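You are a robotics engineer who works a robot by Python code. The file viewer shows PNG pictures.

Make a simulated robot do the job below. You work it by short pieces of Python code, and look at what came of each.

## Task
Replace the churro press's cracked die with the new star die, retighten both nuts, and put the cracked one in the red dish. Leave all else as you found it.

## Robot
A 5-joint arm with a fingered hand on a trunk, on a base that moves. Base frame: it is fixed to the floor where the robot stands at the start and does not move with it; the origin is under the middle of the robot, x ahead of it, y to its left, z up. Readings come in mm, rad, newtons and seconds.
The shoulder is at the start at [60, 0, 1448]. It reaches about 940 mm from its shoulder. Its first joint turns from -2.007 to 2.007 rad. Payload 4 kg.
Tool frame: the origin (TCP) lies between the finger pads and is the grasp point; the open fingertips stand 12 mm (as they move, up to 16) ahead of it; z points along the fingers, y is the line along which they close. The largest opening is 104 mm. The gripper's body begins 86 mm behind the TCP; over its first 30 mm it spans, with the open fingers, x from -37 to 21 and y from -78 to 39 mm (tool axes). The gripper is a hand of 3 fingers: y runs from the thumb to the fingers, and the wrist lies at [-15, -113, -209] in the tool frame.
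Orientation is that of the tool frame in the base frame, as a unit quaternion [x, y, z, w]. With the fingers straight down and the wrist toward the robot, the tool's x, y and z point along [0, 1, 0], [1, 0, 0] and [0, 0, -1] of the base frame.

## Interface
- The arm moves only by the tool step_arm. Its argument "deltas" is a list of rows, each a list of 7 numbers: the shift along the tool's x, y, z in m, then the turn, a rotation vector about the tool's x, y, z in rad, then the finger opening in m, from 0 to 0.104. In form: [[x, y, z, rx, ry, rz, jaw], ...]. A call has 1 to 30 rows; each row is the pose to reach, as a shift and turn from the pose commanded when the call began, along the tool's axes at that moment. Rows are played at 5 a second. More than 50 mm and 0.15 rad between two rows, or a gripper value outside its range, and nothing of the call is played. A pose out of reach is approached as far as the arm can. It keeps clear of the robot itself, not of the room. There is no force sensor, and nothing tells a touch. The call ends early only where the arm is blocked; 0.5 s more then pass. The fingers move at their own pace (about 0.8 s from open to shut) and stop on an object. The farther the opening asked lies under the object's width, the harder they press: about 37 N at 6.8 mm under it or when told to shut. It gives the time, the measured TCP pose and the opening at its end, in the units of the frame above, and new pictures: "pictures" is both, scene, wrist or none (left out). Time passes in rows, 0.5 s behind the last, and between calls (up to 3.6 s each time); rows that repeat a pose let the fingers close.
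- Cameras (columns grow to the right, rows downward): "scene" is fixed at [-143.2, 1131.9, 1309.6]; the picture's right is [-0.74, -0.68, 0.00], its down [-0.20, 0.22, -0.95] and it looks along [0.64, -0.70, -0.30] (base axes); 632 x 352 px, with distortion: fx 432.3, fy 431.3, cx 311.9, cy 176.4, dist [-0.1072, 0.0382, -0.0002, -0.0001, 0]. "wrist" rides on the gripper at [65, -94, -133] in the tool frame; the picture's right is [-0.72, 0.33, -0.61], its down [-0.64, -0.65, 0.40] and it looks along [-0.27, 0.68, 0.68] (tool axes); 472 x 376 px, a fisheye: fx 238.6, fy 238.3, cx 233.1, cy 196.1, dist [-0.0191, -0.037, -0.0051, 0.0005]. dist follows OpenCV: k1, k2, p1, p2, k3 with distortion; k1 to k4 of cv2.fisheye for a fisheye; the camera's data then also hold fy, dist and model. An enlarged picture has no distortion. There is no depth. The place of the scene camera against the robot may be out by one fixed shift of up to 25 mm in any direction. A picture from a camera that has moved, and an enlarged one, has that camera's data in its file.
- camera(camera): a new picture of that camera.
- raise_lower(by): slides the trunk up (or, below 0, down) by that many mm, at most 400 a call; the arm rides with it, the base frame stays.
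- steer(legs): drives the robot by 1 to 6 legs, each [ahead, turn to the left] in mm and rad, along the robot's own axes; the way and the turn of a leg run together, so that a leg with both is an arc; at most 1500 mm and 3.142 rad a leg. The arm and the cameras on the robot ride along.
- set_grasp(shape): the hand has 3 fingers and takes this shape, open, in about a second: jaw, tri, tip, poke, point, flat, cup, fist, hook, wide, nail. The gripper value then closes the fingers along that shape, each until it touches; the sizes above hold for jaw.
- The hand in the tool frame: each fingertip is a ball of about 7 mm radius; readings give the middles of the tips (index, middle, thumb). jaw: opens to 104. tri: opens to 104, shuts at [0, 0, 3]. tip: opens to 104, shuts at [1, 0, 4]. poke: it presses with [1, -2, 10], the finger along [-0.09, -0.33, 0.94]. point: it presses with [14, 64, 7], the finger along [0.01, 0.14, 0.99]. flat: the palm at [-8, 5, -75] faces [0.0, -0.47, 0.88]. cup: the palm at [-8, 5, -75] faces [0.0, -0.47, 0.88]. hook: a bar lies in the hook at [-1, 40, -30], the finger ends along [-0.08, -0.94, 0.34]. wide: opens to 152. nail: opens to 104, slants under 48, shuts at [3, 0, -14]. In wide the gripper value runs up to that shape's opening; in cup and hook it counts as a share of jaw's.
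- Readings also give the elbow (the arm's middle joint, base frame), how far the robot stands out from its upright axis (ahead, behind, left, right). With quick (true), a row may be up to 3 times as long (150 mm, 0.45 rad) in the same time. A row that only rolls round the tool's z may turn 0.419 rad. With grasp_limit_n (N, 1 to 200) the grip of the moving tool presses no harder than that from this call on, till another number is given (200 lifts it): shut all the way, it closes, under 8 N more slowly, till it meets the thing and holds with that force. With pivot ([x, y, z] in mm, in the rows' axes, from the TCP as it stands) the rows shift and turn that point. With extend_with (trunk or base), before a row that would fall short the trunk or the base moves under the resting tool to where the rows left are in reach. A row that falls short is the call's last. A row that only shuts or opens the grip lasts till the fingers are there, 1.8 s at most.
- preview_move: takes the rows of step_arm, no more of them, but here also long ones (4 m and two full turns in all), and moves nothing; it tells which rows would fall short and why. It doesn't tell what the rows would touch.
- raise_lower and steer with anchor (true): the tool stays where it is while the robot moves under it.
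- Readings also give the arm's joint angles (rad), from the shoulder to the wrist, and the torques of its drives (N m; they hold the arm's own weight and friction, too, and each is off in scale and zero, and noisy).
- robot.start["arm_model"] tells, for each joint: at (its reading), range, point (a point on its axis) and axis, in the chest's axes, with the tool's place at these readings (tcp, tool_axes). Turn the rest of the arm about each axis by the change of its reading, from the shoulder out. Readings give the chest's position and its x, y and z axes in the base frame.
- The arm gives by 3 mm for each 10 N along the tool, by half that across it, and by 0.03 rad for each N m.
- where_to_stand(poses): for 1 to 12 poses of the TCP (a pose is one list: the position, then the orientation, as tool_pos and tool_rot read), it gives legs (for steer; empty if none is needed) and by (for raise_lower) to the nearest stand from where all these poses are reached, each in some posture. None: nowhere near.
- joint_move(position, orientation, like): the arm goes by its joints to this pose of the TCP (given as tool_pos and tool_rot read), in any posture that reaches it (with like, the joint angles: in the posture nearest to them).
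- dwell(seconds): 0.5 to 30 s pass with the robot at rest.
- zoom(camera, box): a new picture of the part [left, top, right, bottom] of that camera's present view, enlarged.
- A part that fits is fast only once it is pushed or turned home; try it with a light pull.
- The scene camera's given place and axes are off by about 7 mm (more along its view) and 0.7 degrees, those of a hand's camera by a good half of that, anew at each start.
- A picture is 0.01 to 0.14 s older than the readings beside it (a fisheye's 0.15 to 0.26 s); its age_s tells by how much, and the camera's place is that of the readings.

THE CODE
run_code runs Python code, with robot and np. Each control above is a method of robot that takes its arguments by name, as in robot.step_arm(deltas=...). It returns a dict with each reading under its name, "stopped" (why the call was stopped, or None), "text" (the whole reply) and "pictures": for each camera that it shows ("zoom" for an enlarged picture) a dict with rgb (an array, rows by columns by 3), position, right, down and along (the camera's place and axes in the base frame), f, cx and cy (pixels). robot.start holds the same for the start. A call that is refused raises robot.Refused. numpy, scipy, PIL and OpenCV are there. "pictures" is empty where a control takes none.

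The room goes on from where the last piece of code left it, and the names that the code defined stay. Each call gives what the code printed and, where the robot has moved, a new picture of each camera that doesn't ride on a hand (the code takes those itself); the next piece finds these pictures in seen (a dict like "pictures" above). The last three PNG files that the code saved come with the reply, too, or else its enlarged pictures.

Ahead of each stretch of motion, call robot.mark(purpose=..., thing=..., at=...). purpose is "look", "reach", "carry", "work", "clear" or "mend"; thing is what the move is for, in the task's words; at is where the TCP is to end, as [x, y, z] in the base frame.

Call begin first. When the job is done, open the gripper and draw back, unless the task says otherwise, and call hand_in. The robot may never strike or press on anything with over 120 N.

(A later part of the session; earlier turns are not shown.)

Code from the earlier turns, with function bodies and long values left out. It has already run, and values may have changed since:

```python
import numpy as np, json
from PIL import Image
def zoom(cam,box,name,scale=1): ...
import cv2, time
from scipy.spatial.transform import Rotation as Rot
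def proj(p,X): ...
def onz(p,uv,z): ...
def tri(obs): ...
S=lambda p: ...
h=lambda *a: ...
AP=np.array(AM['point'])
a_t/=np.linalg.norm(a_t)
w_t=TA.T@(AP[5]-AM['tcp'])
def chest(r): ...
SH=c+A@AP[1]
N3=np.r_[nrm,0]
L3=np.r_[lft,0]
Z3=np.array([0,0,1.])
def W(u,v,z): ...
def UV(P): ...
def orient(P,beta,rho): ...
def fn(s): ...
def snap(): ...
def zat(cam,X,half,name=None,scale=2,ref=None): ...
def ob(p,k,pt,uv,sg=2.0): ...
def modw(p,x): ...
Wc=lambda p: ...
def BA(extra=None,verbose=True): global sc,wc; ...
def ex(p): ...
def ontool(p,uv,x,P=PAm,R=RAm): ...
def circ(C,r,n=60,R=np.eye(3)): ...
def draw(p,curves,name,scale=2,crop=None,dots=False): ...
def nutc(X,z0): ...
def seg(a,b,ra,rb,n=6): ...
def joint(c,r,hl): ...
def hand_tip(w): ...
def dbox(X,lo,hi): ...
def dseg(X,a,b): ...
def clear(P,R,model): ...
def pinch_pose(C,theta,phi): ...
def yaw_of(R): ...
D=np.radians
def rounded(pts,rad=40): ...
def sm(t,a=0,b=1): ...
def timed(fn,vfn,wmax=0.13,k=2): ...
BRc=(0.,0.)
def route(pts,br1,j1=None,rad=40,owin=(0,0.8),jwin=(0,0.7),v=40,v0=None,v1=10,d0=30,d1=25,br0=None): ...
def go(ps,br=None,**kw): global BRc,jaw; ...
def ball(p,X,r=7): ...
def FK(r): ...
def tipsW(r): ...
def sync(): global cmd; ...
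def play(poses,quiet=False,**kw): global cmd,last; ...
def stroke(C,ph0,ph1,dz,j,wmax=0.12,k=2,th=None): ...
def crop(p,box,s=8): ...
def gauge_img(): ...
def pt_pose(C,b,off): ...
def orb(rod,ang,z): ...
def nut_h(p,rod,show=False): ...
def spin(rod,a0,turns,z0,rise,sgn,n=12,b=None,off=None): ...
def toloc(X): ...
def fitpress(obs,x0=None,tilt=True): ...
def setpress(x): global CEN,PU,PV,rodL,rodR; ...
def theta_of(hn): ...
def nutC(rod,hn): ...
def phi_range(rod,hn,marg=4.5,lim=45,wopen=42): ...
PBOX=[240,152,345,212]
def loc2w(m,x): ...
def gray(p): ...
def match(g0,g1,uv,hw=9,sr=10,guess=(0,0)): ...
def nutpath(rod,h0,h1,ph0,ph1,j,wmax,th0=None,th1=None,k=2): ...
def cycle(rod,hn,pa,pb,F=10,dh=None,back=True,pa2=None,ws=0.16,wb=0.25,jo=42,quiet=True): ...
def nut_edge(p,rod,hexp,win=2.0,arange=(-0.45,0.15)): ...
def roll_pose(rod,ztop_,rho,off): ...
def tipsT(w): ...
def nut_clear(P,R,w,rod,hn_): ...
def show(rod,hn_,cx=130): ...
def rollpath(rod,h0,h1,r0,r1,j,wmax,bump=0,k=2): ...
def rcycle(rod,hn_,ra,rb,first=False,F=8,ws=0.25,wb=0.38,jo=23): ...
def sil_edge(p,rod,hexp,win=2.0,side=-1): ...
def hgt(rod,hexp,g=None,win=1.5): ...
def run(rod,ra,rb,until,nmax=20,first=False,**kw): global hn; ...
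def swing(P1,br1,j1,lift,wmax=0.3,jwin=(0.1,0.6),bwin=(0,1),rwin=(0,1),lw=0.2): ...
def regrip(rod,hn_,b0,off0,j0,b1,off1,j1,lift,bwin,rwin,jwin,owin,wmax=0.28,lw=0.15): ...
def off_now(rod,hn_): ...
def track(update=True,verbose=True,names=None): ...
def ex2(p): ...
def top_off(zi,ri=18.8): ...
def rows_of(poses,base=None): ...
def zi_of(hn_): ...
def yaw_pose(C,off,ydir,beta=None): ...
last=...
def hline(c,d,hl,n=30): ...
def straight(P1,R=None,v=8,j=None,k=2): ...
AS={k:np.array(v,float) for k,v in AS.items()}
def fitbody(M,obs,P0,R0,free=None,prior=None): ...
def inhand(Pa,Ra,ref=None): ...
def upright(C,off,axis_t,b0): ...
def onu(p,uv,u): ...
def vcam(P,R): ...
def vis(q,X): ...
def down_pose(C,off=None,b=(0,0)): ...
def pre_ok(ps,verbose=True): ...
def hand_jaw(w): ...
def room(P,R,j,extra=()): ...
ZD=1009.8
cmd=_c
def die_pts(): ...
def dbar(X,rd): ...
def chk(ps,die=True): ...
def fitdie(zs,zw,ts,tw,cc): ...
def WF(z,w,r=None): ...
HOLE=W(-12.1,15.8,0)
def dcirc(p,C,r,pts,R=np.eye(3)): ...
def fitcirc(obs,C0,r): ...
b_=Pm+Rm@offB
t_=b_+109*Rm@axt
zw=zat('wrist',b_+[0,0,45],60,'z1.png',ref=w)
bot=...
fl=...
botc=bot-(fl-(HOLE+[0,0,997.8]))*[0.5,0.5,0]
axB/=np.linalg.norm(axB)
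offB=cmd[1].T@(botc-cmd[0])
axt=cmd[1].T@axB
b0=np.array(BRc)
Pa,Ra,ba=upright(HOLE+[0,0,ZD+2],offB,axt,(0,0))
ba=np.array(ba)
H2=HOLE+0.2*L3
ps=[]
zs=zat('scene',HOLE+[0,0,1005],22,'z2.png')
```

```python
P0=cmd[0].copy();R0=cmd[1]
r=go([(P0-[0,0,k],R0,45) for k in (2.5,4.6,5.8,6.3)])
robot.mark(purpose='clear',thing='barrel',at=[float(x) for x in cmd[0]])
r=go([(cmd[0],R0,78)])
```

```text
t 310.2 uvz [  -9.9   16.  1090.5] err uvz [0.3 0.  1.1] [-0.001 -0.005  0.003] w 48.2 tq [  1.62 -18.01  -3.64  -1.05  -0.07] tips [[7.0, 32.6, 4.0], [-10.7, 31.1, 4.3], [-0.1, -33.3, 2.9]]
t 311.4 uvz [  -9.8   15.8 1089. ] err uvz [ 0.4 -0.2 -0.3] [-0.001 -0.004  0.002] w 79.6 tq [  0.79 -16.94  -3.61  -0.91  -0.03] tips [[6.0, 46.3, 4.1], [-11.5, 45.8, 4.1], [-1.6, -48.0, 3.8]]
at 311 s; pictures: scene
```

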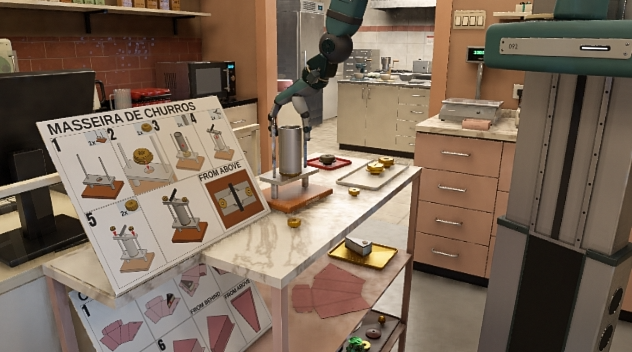

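```python
zs=zat('scene',HOLE+[0,0,1050],60,'z2.png');draw(S(zs),[circ(H2+[0,0,1107.5],29),circ(HOLE+[0,0,997.6],29)],'z2.png')
w=snap();Image.fromarray(cv2.resize(w['rgb'],None,fx=2,fy=2,interpolation=cv2.INTER_CUBIC)).save('w.png')
print(proj(Wc(w),W(-150,380,30)))
print(robot.start['arm_model'])
print(robot.start['text'])
print(AS)
```

```text
[[ 26.281 265.349]]
{'at': [-1.23883, 1.76261, 0.0, 2.23158, 0.0, -1.99666, 0.05568], 'range': [[-1.95477, 1.95477], [-0.31416, 2.70526], [0.0, 0.0], [0.03491, 2.56563], [0.0, 0.0], [-2.00713, 2.00713], [-3.00197, 3.00197]], 'point': [[60.0, -0.3, -99.9], [60.0, -0.3, 0.1], [92.6, 94.2, -19.3], [166.3, 308.0, -101.3], [146.4, 250.5, -204.1], [87.3, 78.8, -362.8], [108.0, 139.1, -391.8]], 'axis': [[0.0, 0.0002, -1.0], [-0.9454, 0.3259, 0.0001], [0.0, 0.0, 0.0], [-0.9454, 0.3259, 0.0001], [0.0, 0.0, 0.0], [-0.9454, 0.3259, 0.0001], [0.2967, 0.8607, -0.4137]], 'slides': [False, False, False, False, False, False, False], 'tcp': [136.3, 273.5, -491.5], 'tool_axes': [[-0.9364, 0.3472, 0.0507], [0.3282, 0.8154, 0.477], [0.1242, 0.4633, -0.8775]]}
clock: 0.0
tool_pos: [136.5, 274.4, 956.4]
tool_rot: [0.177, 0.953, 0.247, 0.019]
width: 103.4
shape: jaw
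fingertips: [[6.5, 58.1, 2.8], [-10.7, 59.5, 3.4], [-0.7, -59.3, 1.7]]
joint angles: [-1.239, 1.763, 0.0, 2.232, 0.0, -1.997, 0.056]
joint torques: [0.92, -11.53, -0.85, 4.03, -0.02, -1.31, 0.01]
elbow: [164.8, 307.4, 1346.8]
trunk travel left (down, up): [-961.0, 29.0]
robot x, y, heading: [-0.8, 1.8, -0.002]
stands out: [286.0, 286.0, 390.0, 326.0]
chest position: [-0.6, 0.8, 1447.9]
chest axes: [[1.0, 0.0, 0.0], [0.0, 1.0, -0.0002], [0.0, 0.0002, 1.0]]
{'LF': array([-14.8 ,  73.8 , -35.04]), 'LB': array([ 14.8 ,  73.8 , -35.04]), 'RF': array([-14.8 , -73.8 , -35.04]), 'RB': array([ 14.8 , -73.8 , -35.04]), 'holeR': array([  0.  , -60.  , -35.04]), 'holeL': array([  0.  ,  60.  , -35.04]), 'hN': array([-44.6,   0. ,   0. ]), 'hF': array([44.6,  0. ,  0. ]), 'sp': array([  0.  ,   0.  , -35.04]), 'LFb': array([-14.8 ,  73.8 , -46.84]), 'LBb': array([ 14.8 ,  73.8 , -46.84]), 'RFb': array([-14.8 , -73.8 , -46.84]), 'RBb': array([ 14.8 , -73.8 , -46.84]), 'pist': array([   0.   ,    0.   , -127.246]), 'bot': array([   0. ,    0. , -141.2])}
at 311 s; pictures: z2.png, w.png
```

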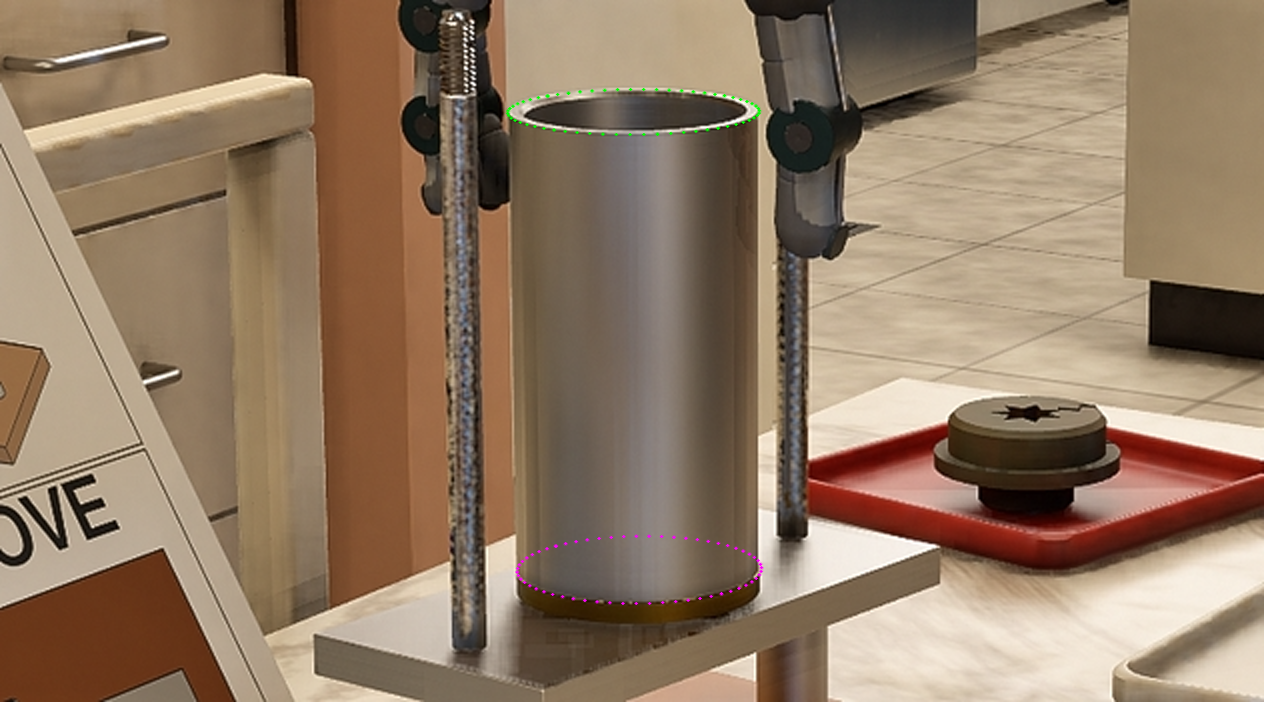

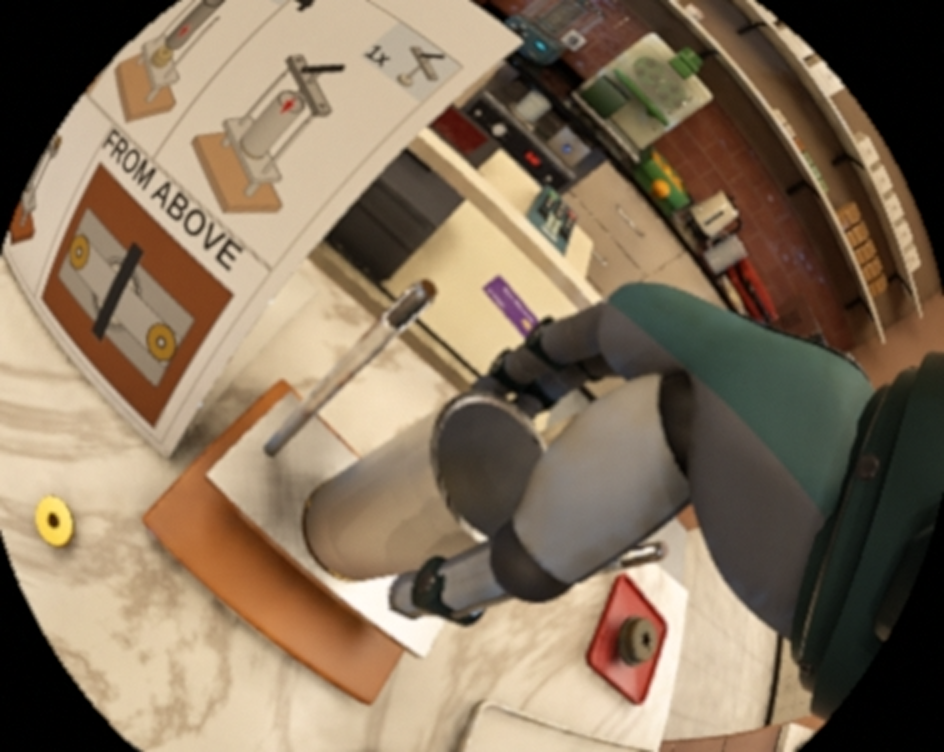

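```python
print(AP,a_t,w_t)
def q_of(R): return [float(x) for x in Rot.from_matrix(R).as_quat()]
az=0.208+D(-29)
for rad in (380,420,460,500,560,620):
    P=SH*[1,1,0]+rad*np.array([np.cos(az),np.sin(az),0])+[0,0,35]
    o=[]
    for b in ((0,0),(37,90),(37,-90),(15,90),(-16,170),(-30,90),(-30,-90)):
        R=orient(P,*D(np.array(b)))
        r_=robot.where_to_stand(poses=[[*map(float,P),*q_of(R)]])
        o.append((b,r_.get('legs'),r_.get('by')))
    print(rad,o)
print(r_['text'])
```

```text
[[  60.    -0.3  -99.9]
 [  60.    -0.3    0.1]
 [  92.6   94.2  -19.3]
 [ 166.3  308.  -101.3]
 [ 146.4  250.5 -204.1]
 [  87.3   78.8 -362.8]
 [ 108.   139.1 -391.8]] [0.    0.602 0.799] [ -15.186 -113.447 -209.218]
380 [((0, 0), [[0.0, -1.571], [-75.0, 0.0], [0.0, 1.571]], -800.0), ((37, 90), [], -800.0), ((37, -90), [], -800.0), ((15, 90), [[0.0, -1.571], [-75.0, 0.0], [0.0, 1.571]], -800.0), ((-16, 170), None, None), ((-30, 90), None, None), ((-30, -90), None, None)]
420 [((0, 0), [[0.0, -1.571], [-75.0, 0.0], [0.0, 1.571]], -800.0), ((37, 90), [], -800.0), ((37, -90), [], -800.0), ((15, 90), [[0.0, -1.571], [-75.0, 0.0], [0.0, 1.571]], -800.0), ((-16, 170), None, None), ((-30, 90), [[0.0, 1.107], [167.7, 0.0], [0.0, -2.677]], -800.0), ((-30, -90), None, None)]
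460 [((0, 0), [], -800.0), ((37, 90), [[0.0, -1.571], [75.0, 0.0], [0.0, 1.571]], -800.0), ((37, -90), [[0.0, -1.571], [75.0, 0.0], [0.0, 1.571]], -800.0), ((15, 90), [], -800.0), ((-16, 170), None, None), ((-30, 90), [[0.0, 1.107], [167.7, 0.0], [0.0, -2.677]], -800.0), ((-30, -90), [[0.0, -1.571], [-75.0, 0.0], [0.0, 1.571]], -800.0)]
500 [((0, 0), [], -800.0), ((37, 90), [[0.0, -1.571], [75.0, 0.0], [0.0, 1.571]], -800.0), ((37, -90), [[0.0, 0.785], [-212.1, 0.0], [0.0, -0.785]], -800.0), ((15, 90), [], -800.0), ((-16, 170), [[0.0, -1.571], [-75.0, 0.0], [0.0, 1.571]], -800.0), ((-30, 90), [[0.0, 1.107], [167.7, 0.0], [0.0, -2.677]], -800.0), ((-30, -90), [[0.0, -1.571], [-75.0, 0.0], [0.0, 1.571]], -800.0)]
560 [((0, 0), [[0.0, -1.571], [75.0, 0.0], [0.0, 1.571]], -800.0), ((37, 90), [[0.0, 0.785], [-212.1, 0.0], [0.0, -0.785]], -800.0), ((37, -90), [[0.0, 0.785], [-212.1, 0.0], [0.0, -0.785]], -800.0), ((15, 90), [[0.0, -1.571], [75.0, 0.0], [0.0, 1.571]], -800.0), ((-16, 170), [], -800.0), ((-30, 90), [], -800.0), ((-30, -90), [], -800.0)]
620 [((0, 0), [[0.0, -1.571], [75.0, 0.0], [0.0, 1.571]], -800.0), ((37, 90), [[0.0, 0.785], [-212.1, 0.0], [0.0, -0.785]], -800.0), ((37, -90), [[0.0, 0.785], [-212.1, 0.0], [0.0, -0.785]], -800.0), ((15, 90), [[0.0, -1.571], [75.0, 0.0], [0.0, 1.571]], -800.0), ((-16, 170), [[0.0, -1.571], [75.0, 0.0], [0.0, 1.571]], -800.0), ((-30, 90), [[0.0, -0.262]], -800.0), ((-30, -90), [[0.0, -1.571], [75.0, 0.0], [0.0, 1.571]], -800.0)]
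legs: [[0.0, -1.571], [75.0, 0.0], [0.0, 1.571]]
by: -800.0
at 311 s; pictures: scene
```

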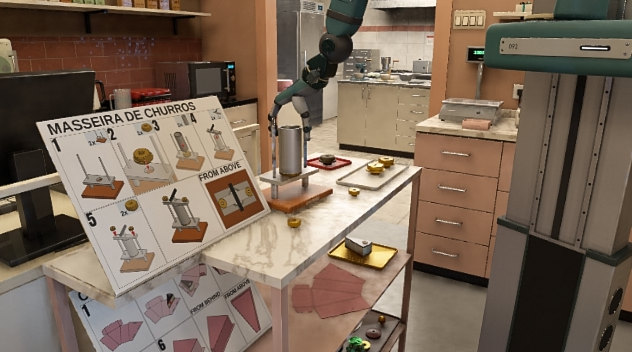

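```python
P0=cmd[0].copy()
Ptr=W(-140,30,1120)
ps=route([P0+[0,0,48],W(-90,24,1140),Ptr],(0,0),70,rad=22,jwin=(0.4,1),v=35,v0=14,v1=14,d0=15,d1=5)
for P,R,j in ps:
    c,rd=hand_jaw(j);X=P+c@R.T;rr=np.hypot(*(X-HOLE)[:,:2].T)
    print(UV(P).round(0),room(P,R,j),(np.hypot(np.maximum(rr-29,0),np.maximum(X[:,2]-1108,0))-rd).min().round(1))
robot.mark(purpose='clear',thing='barrel',at=[float(x) for x in Ptr])
if pre_ok(ps): r=go(ps,(0,0))
print(last['text'])
```

```text
[ -10.   16. 1096.] [161.8  48.7  95.9] 8.2
[ -10.   16. 1108.] [174.6  52.8  97. ] 8.2
[ -12.   16. 1126.] [192.4  54.4  99.6] 15.6
[ -35.   18. 1138.] [204.5  41.4 110. ] 18.5
[ -65.   22. 1139.] [205.5  34.4 126.5] 19.5
[ -96.   25. 1136.] [202.7  44.5 145.6] 18.4
[-119.   28. 1128.] [194.5  61.5 159.2] 32.2
[-134.   29. 1122.] [188.6  74.5 167.7] 43.6
[-140.   30. 1120.] [186.3  79.6 171. ] 47.7
t 313.7 uvz [-139.3   29.8 1120.2] err uvz [ 0.7 -0.2  0.2] [ 0.003  0.002 -0.005] w 71.7 tq [  0.9  -13.8   -1.72  -0.79  -0.03] tips [[6.1, 41.3, 3.3], [-11.0, 42.2, 3.5], [0.1, -43.4, 3.1]]
clock: 313.7
tool_pos: [474.3, 402.0, 1120.8]
tool_rot: [0.617, 0.787, 0.0, -0.001]
width: 71.7
shape: jaw
fingertips: [[6.1, 41.3, 3.3], [-11.0, 42.2, 3.5], [0.1, -43.4, 3.1]]
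joint angles: [1.1, 0.71, 0.0, 2.361, 0.0, -0.574, 0.005]
joint torques: [0.9, -13.8, -0.95, -1.72, -0.03, -0.79, -0.03]
elbow: [308.7, 343.6, 1681.8]
joints allow a turn about the tool's z of: [0.0, 0.0]
trunk travel left (down, up): [-961.0, 29.0]
robot x, y, heading: [53.2, 225.4, 1.346]
stands out: [308.0, 286.0, 326.0, 444.0]
chest position: [52.8, 225.8, 1447.6]
chest axes: [[0.2257, 0.9742, -0.0001], [-0.9742, 0.2257, 0.0001], [0.0001, 0.0001, 1.0]]
at 314 s; pictures: scene
```

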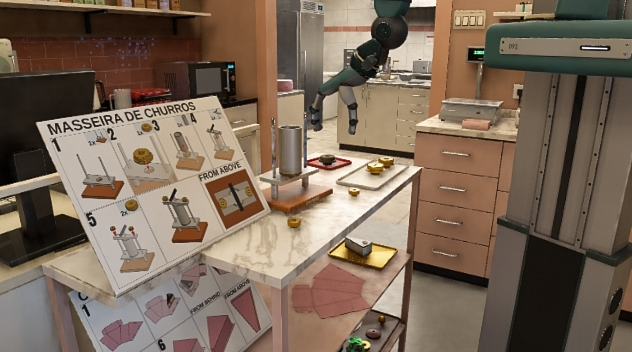

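```python
w=snap();W_TR=w
Image.fromarray(cv2.resize(w['rgb'],None,fx=2,fy=2,interpolation=cv2.INTER_CUBIC)).save('w.png')
print(proj(Wc(w),[W(-150,400,30),W(-600,600,0),W(-924,703,0),W(-600,1000,0)]))
z1=zoom('wrist',[0,150,150,330],'z1.png',2)
d=track(update=False)
REF2=robot.zoom(camera='scene',box=PBOX)['pictures']['zoom']
Image.fromarray(cv2.resize(REF2['rgb'],None,fx=2,fy=2,interpolation=cv2.INTER_CUBIC)).save('z2.png')
```

```text
[[ 41.3   245.353]
 [ -8.949 274.42 ]
 [-13.407 289.008]
 [-28.001 220.057]]
press moved [ 0.1  -0.14  0.  ] now [-12.   15.2] -5.99 n 7 rms 0.13
at 314 s; pictures: w.png, z1.png, z2.png
```

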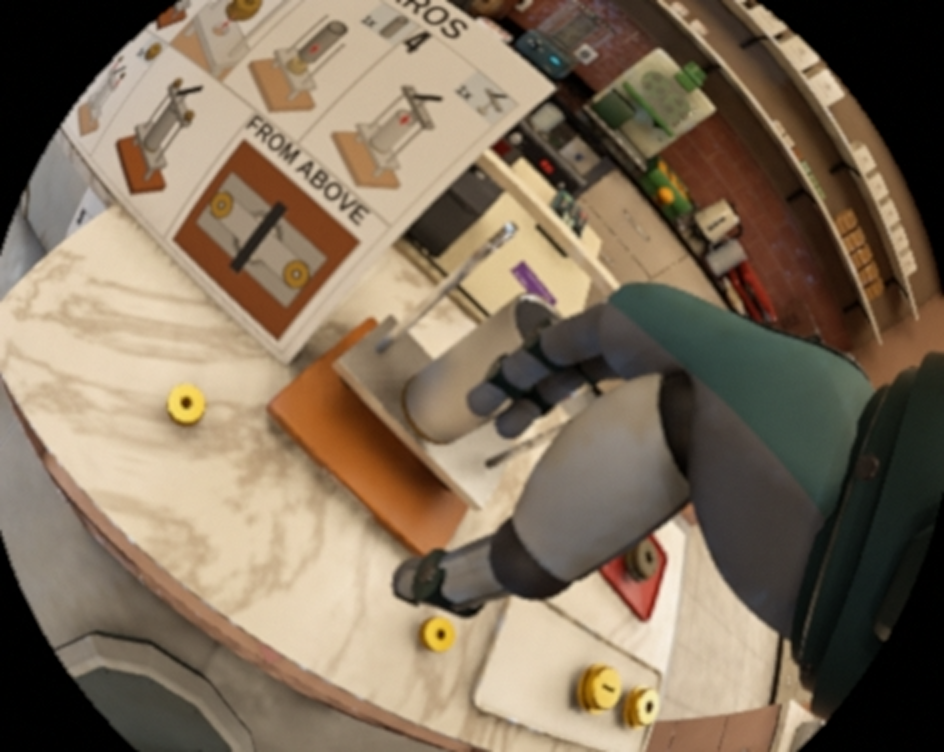

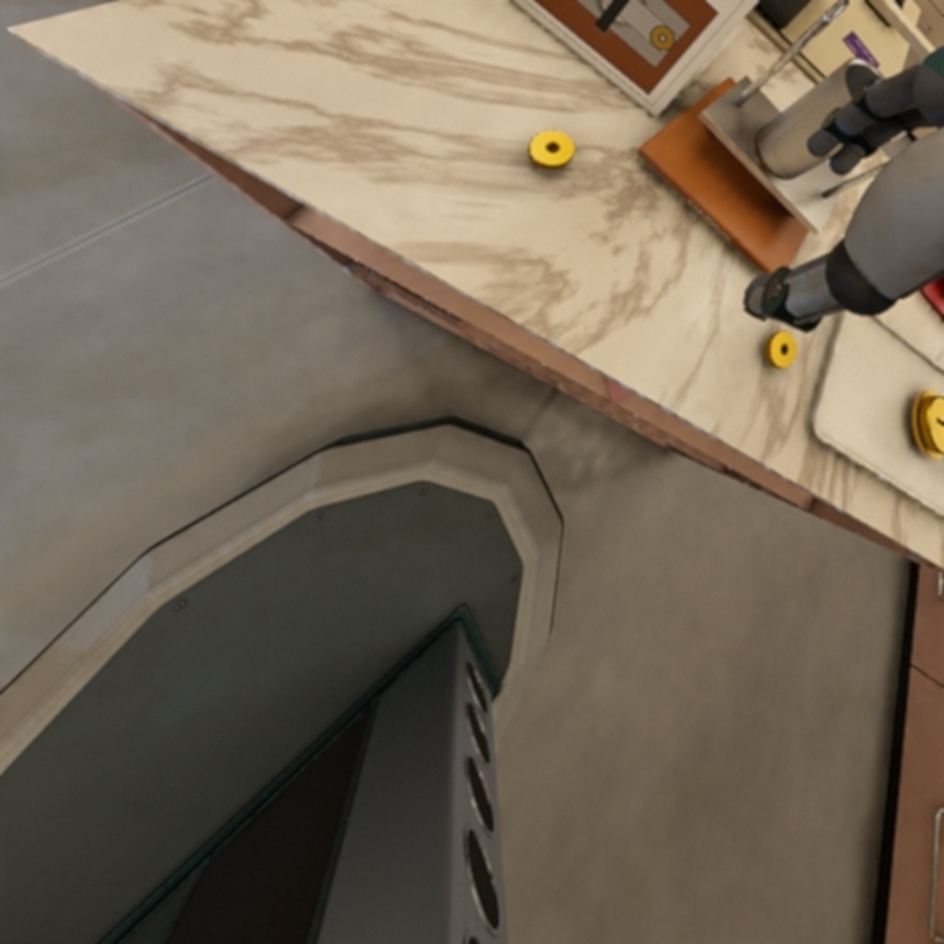

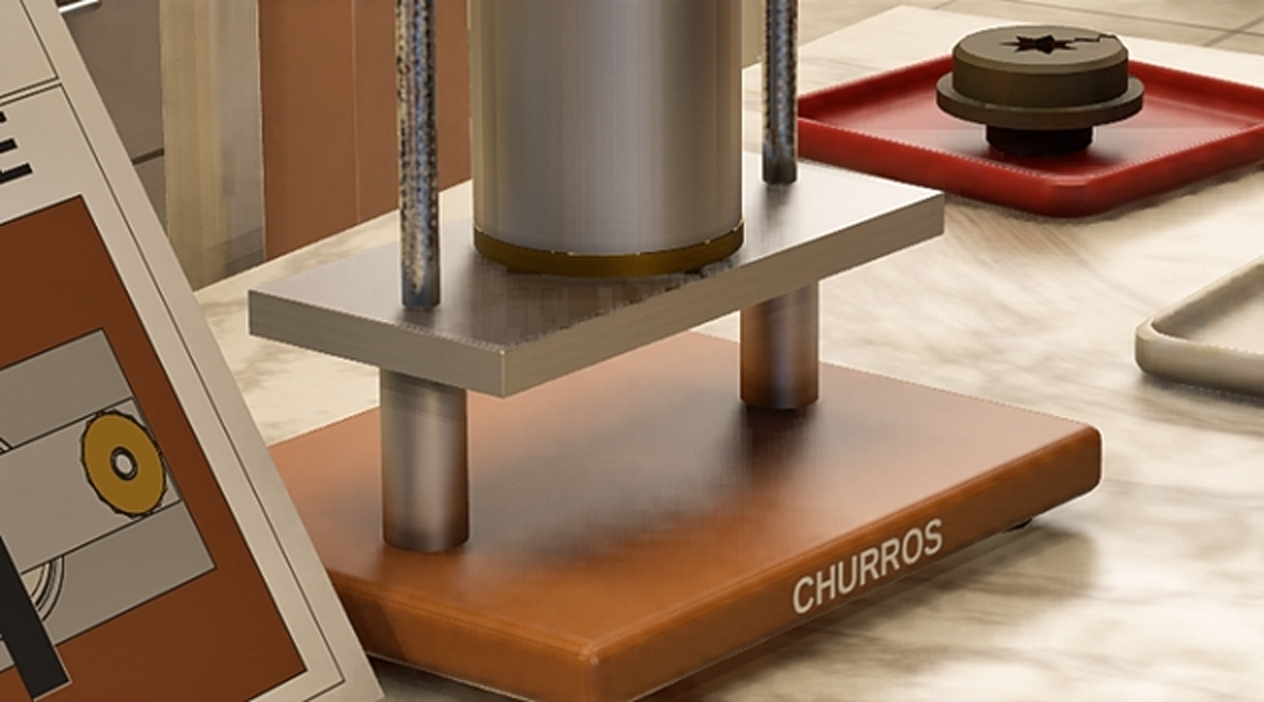

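```python
def base_uv(r=None):
    x,y,hd=(r or last)['robot x, y, heading'];p=UV(np.array([x,y,0.]));return np.array([p[0],p[1],np.degrees(hd-0.208)])
def simlegs(b,legs):
    u,v,hd=b[0],b[1],D(b[2])
    for d,t in legs:
        if abs(t)<1e-6: u+=d*np.cos(hd);v+=d*np.sin(hd)
        else: u+=d/t*(np.sin(hd+t)-np.sin(hd));v+=-d/t*(np.cos(hd+t)-np.cos(hd))
        hd+=t
    return np.array([u,v,np.degrees(hd)])
def resync(r):
    global last,SH,cmd
    last=r;c,A=chest(r);SH=c+A@AP[1];cmd=FK(r)
    print('base',base_uv().round(1),'SH',UV(SH).round(1),'tcp',UV(cmd[0]).round(1),r['stopped'])
HOME_B=base_uv();HOME_R=dict(last);print(HOME_B)
legs=[[30,D(90-HOME_B[2])],[555,0],[50,D(-22)]]
print(simlegs(HOME_B,legs))
robot.mark(purpose='mend',thing='fallen crossbar with plunger',at=[float(x) for x in W(-133,683,1120)])
r=robot.steer(legs=[[float(a),float(b)] for a,b in legs]);print(r['text']);resync(r)
```

```text
[-588.888  -55.182   65.203]
[-573.015  577.671   68.   ]
clock: 319.5
tool_pos: [359.0, 1038.0, 1120.2]
tool_rot: [0.598, 0.801, 0.001, 0.0]
width: 71.7
shape: jaw
fingertips: [[6.1, 41.3, 3.3], [-11.0, 42.2, 3.5], [0.1, -43.4, 3.1]]
joint angles: [1.098, 0.712, 0.0, 2.363, 0.0, -0.579, 0.0]
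joint torques: [1.25, -13.28, -1.07, -1.9, -0.05, -0.89, -0.08]
elbow: [196.0, 974.3, 1680.1]
trunk travel left (down, up): [-961.0, 29.0]
robot x, y, heading: [-53.6, 844.9, 1.387]
stands out: [309.0, 286.0, 326.0, 443.0]
chest position: [-56.9, 845.6, 1446.7]
chest axes: [[0.1846, 0.9828, -0.0003], [-0.9828, 0.1846, 0.0002], [0.0002, 0.0003, 1.0]]
base [-565.5  573.    67.6] SH [-545.2  629.7 1446.8] tcp [-123.5  678.3 1118.5] None
at 319 s; pictures: scene
```

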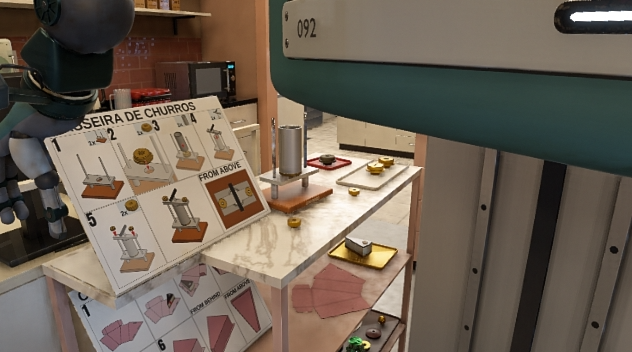

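```python
w=snap();WA=w
Image.fromarray(cv2.resize(w['rgb'],None,fx=2,fy=2,interpolation=cv2.INTER_CUBIC)).save('w.png')
print(proj(Wc(w),[W(-150,400,30)]))
ZA=zat('wrist',W(-120,380,35),40,'z1.png',ref=w)
ZA2=zat('wrist',W(-150,420,135),100,'z2.png',ref=w)
```

```text
[[135.837 333.134]]
at 319 s; pictures: w.png, z1.png, z2.png
```

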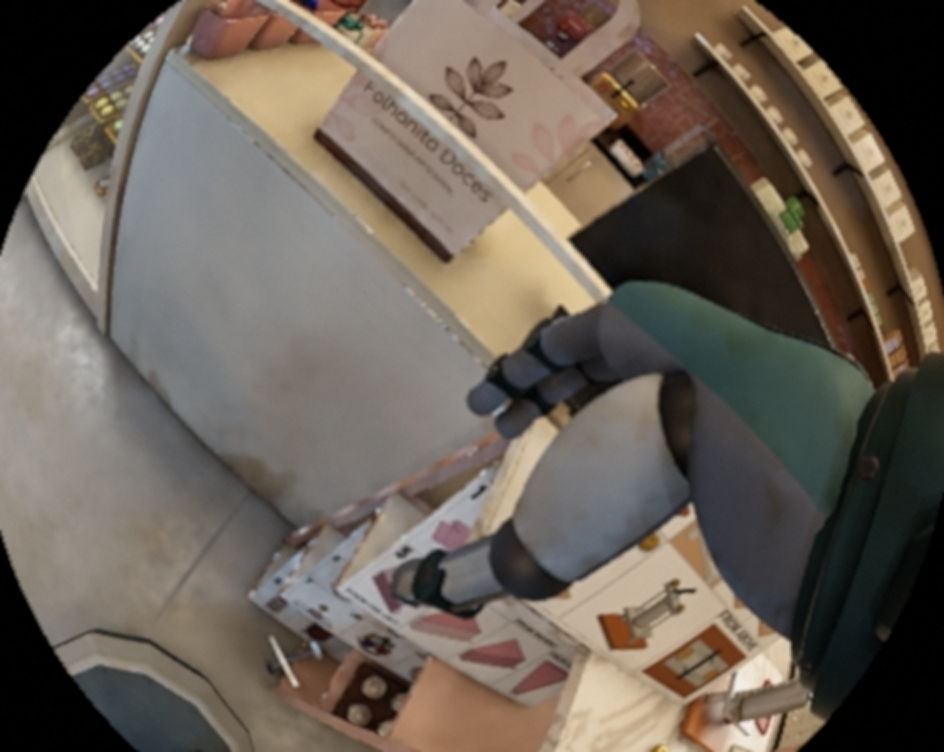

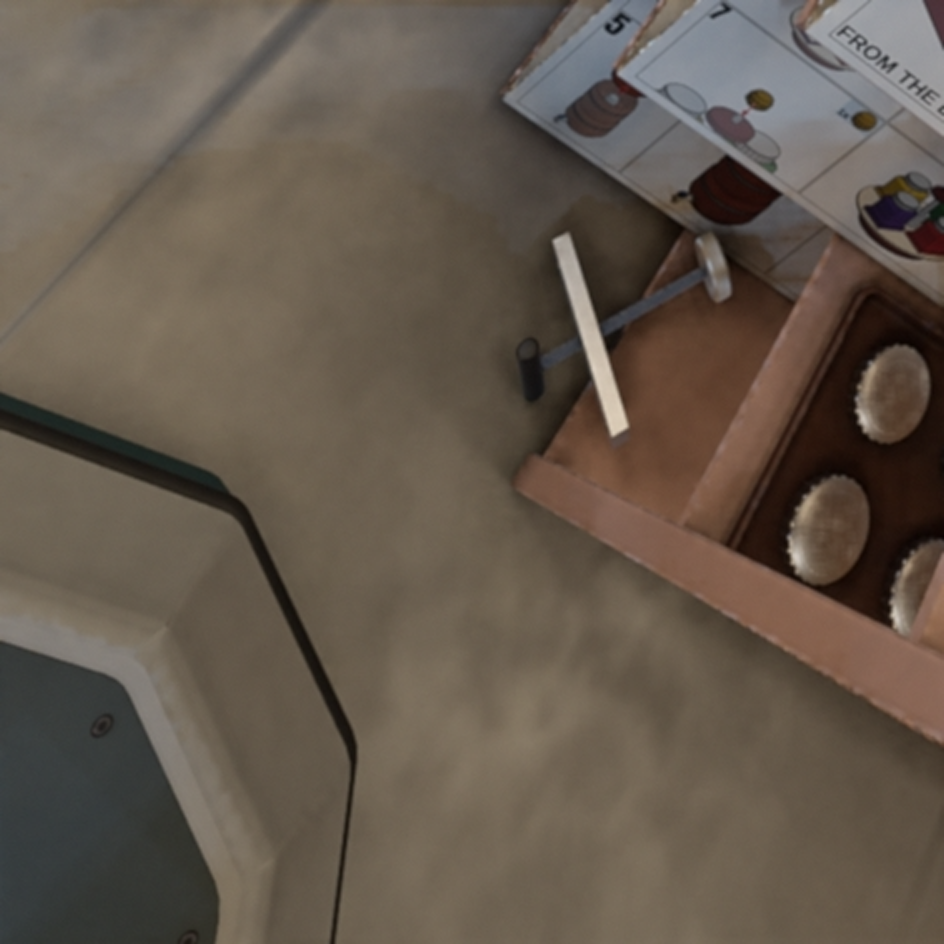

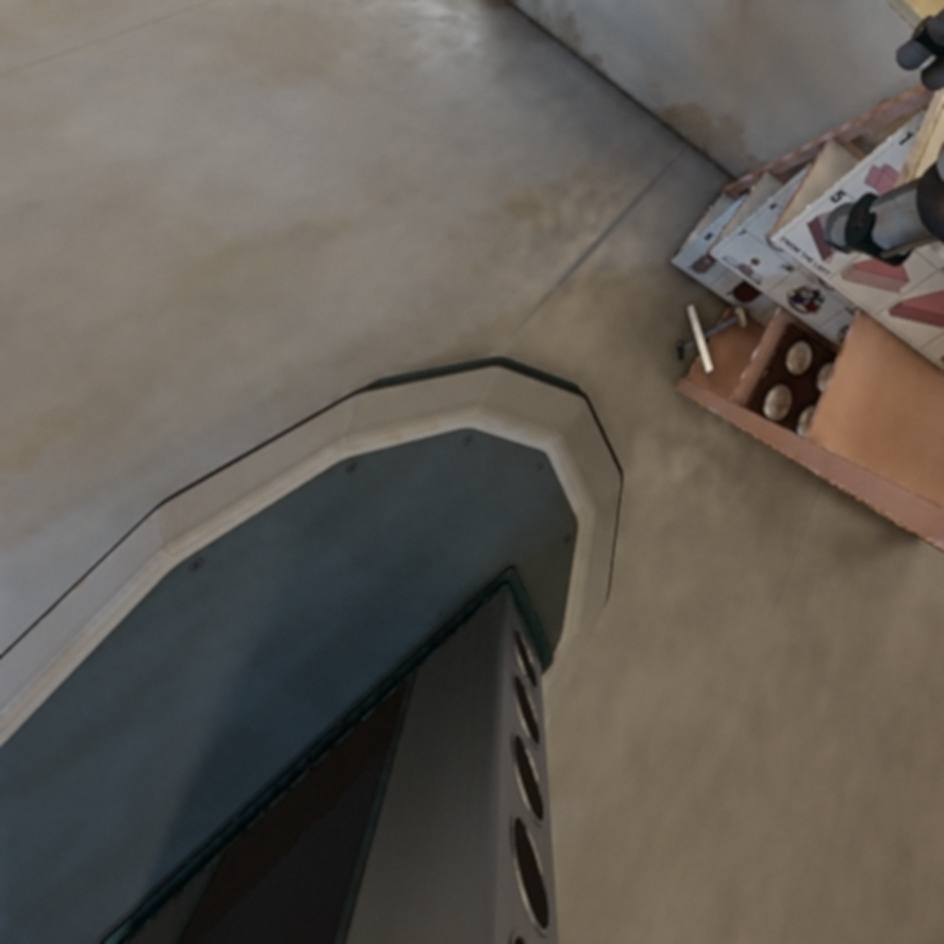

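```python
robot.mark(purpose='mend',thing='fallen crossbar with plunger',at=[float(cmd[0][0]),float(cmd[0][1]),320.])
r=robot.raise_lower(by=-400);resync(r)
WB=snap();ZB_=zat('wrist',W(-120,380,35),40,'z1.png',ref=WB)
if not r['stopped']:
    r=robot.raise_lower(by=-400);resync(r)
print(r['text'])
```

```text
base [-565.5  572.9   67.6] SH [-544.2  628.  1047.4] tcp [-122.6  676.6  718.7] None
base [-565.5  572.9   67.6] SH [-543.9  628.3  650.2] tcp [-122.   677.8  320. ] None
clock: 330.2
tool_pos: [358.9, 1039.5, 319.2]
tool_rot: [0.598, 0.801, 0.001, 0.0]
width: 71.7
shape: jaw
fingertips: [[6.1, 41.3, 3.3], [-11.0, 42.2, 3.5], [0.1, -43.4, 3.1]]
joint angles: [1.096, 0.719, 0.0, 2.36, 0.0, -0.583, 0.0]
joint torques: [0.92, -13.19, -0.88, -2.01, -0.03, -0.99, -0.01]
elbow: [197.6, 974.1, 884.6]
trunk travel left (down, up): [-161.0, 829.0]
robot x, y, heading: [-53.6, 844.8, 1.387]
stands out: [309.0, 286.0, 326.0, 443.0]
chest position: [-55.3, 844.5, 650.1]
chest axes: [[0.1846, 0.9828, 0.0], [-0.9828, 0.1846, 0.0001], [0.0001, 0.0, 1.0]]
at 330 s; pictures: scene, z1.png
```

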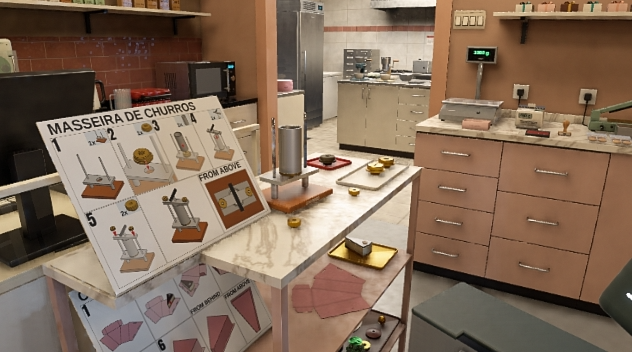

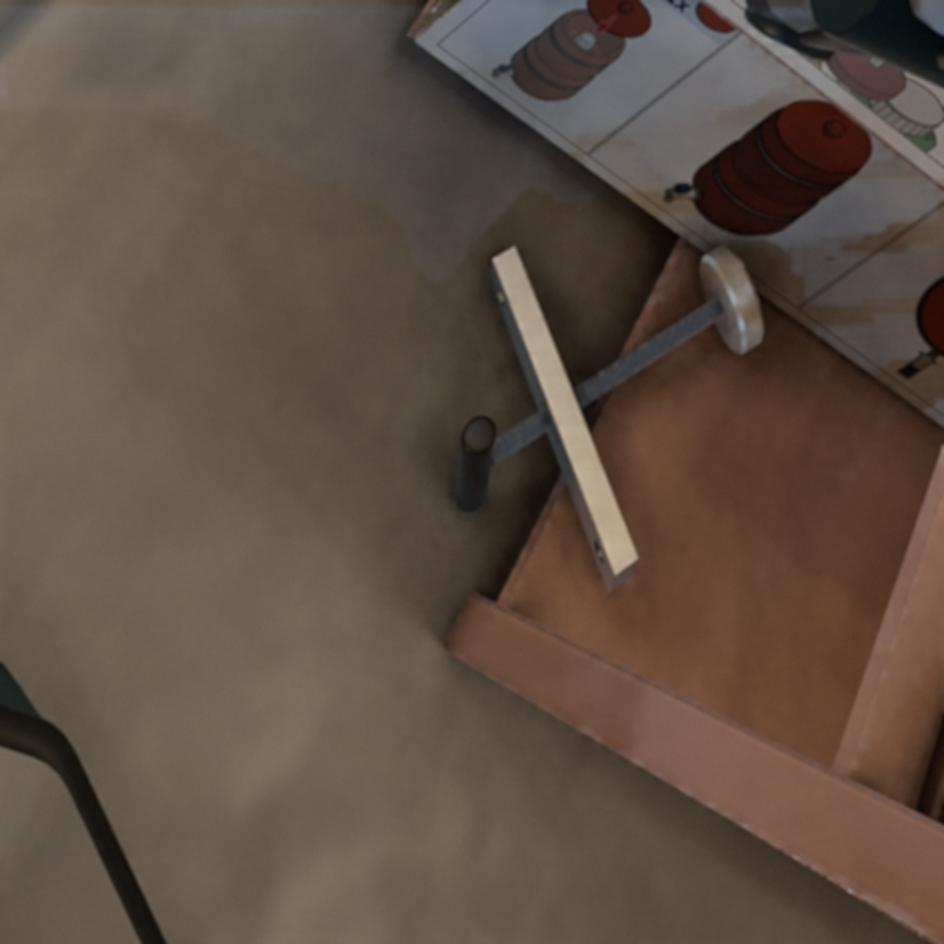

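```python
WC_=snap();Image.fromarray(cv2.resize(WC_['rgb'],None,fx=2,fy=2,interpolation=cv2.INTER_CUBIC)).save('w.png')
ZC=zat('wrist',W(-120,380,35),55,'z2.png',ref=WC_)
```

```text
at 330 s; pictures: w.png, z2.png
```

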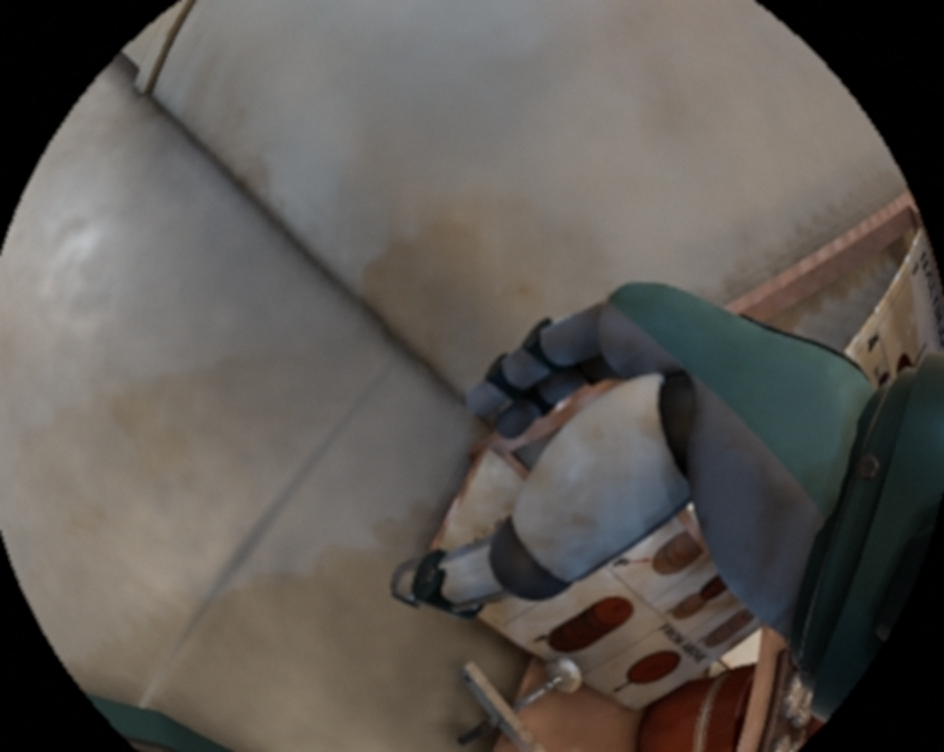

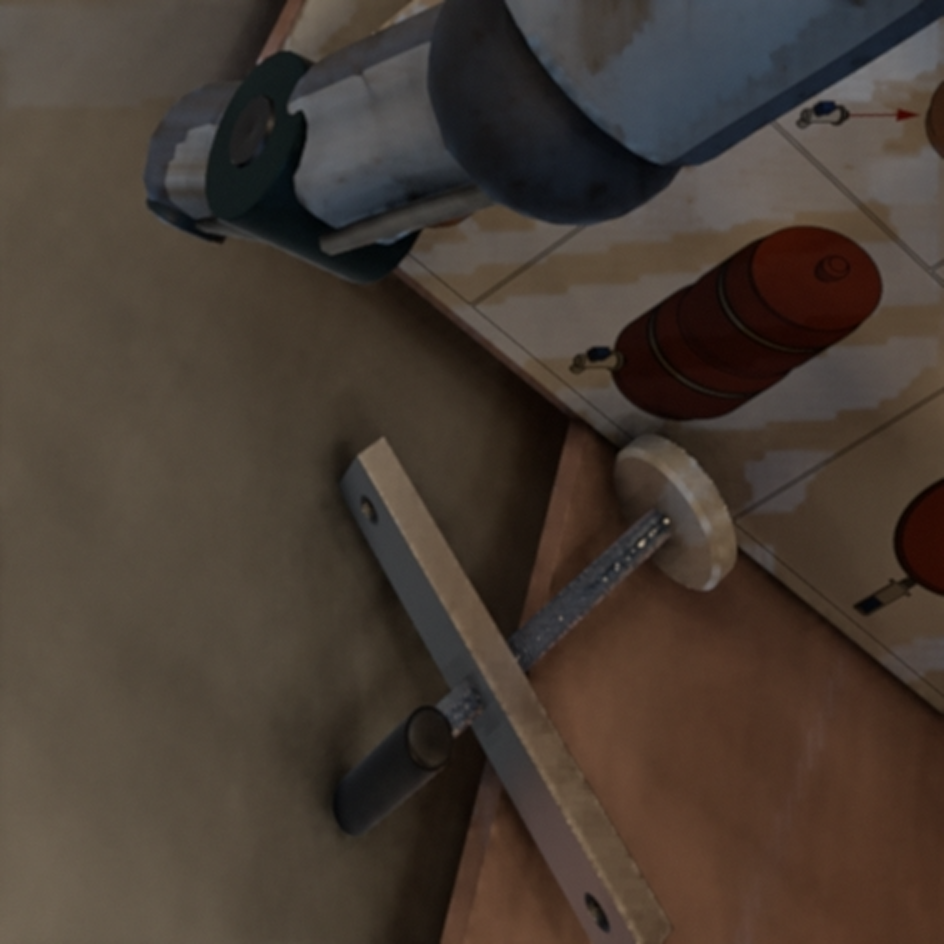

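```python
a_,b_,c_=Wc(ZA),Wc(ZB_),Wc(ZC)
obs=[(c_,'LB',(357,456),2),(c_,'LBb',(384,436),2),(c_,'LF',(341,484),4),(c_,'holeL',(369,510),2),(c_,'holeR',(597,912),2),(c_,'hF',(430,737),2),(c_,'hN',(356,806),5),(c_,'pist',(662,519),4),
(b_,'LB',(492,259),2),(b_,'LBb',(515,246),2),(b_,'RB',(615,574),2),(b_,'RBb',(638,558),2),(b_,'RF',(608,590),3),(b_,'holeL',(501,297),2),(b_,'holeR',(600,552),2),(b_,'hF',(479,436),2),(b_,'pist',(717,309),4),
(a_,'LB',(553,240),2),(a_,'LBb',(569,233),2),(a_,'RB',(613,437),2),(a_,'RBb',(629,429),2),(a_,'hF',(527,349),2),(a_,'pist',(706,272),4)]
obs=[(p,n,np.array(uv,float),s) for p,n,uv,s in obs]
z0=-0.89*N3+0.44*L3;z0/=np.linalg.norm(z0);R0=np.c_[Z3,np.cross(z0,Z3),z0]
PA,RA,_=fitbody(AS,obs,W(-159,397,45),R0)
uvd=lambda d:np.array([d@N3,d@L3,d[2]])
for n in AS: print(n,UV(PA+RA@AS[n]).round(1))
print('x',uvd(RA[:,0]),'y',uvd(RA[:,1]),'z',uvd(RA[:,2]))
def as_curves(P,R):
    Rx=R@np.array([[0,0,1],[1,0,0],[0,1,0]])
    ln=lambda a,b:np.linspace(P+R@AS[a],P+R@AS[b],25)
    return [np.vstack([ln('LF','RF'),ln('LB','RB'),ln('LBb','RBb'),ln('LFb','RFb')]),np.vstack([circ(P+R@AS['hF'],7.5,20,Rx),circ(P+R@AS['hN'],7.5,20,Rx)]),np.vstack([circ(P+R@AS['pist'],24.6,40,R),circ(P+R@AS['bot'],22.5,40,R)]),np.vstack([circ(P+R@AS['holeL'],5.2,16,R),circ(P+R@AS['holeR'],5.2,16,R)])]
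draw(c_,as_curves(PA,RA),'z2.png');draw(b_,as_curves(PA,RA),'z1.png')
# shelf corner at the board, board corner, leg
for nm,pa,pb,pc in [('shelf/board',(684,232),(681,240),(572,424)),('board corner',(504,99),(412,37),None),('leg foot',(514,484),(446,645),None),('leg/shelf',(543,456),(498,601),None),('shelf2/board',(838,237),None,None)]:
    o=[(p,h(*q)) for p,q in ((a_,pa),(b_,pb),(c_,pc)) if q is not None]
    if len(o)>1: X,e=tri(o);print(nm,UV(X).round(0),np.round(e,1))
print(UV(onz(b_,h(446,645),0)),UV(onz(b_,h(478,594),0)),UV(onz(b_,h(498,601),40)))
```

```text
loc [-186.7  370.9   44. ] tilt of axis (u,v) deg [-50.5   25.35] yaw 79.87 free 0.0 rms 0.77
LF [-92.3 428.9   1.5]
LB [-88.1 443.4  27. ]
RF [-171.8  326.9   72.6]
RB [-167.6  341.4   98.1]
holeR [-162.3  343.7   78.7]
holeL [-97.6 426.6  20.9]
hN [-165.4  382.     5.6]
hF [-152.7  425.6   82.4]
sp [-130.   385.1   49.8]
LFb [-82.5 422.6   3.5]
LBb [-78.3 437.1  29. ]
RFb [-162.   320.6   74.5]
RBb [-157.8  335.1  100. ]
pist [-53.4 336.1  65.1]
bot [-41.8 328.7  67.4]
x [0.141 0.489 0.861] y [ 0.539  0.691 -0.481] z [-0.83   0.532 -0.166]
shelf/board [-34. 360.  35.] [0.8 1.2 0.4]
board corner [-32. 544.  30.] [0.3 0.3]
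leg foot [-214.  358.    6.] [0.9 0.9]
leg/shelf [-193.  363.   46.] [0.6 0.6]
[-214.502  354.854    0.   ] [-193.783  352.456    0.   ] [-193.559  360.035   40.   ]
at 330 s; pictures: z2.png, z1.png
```

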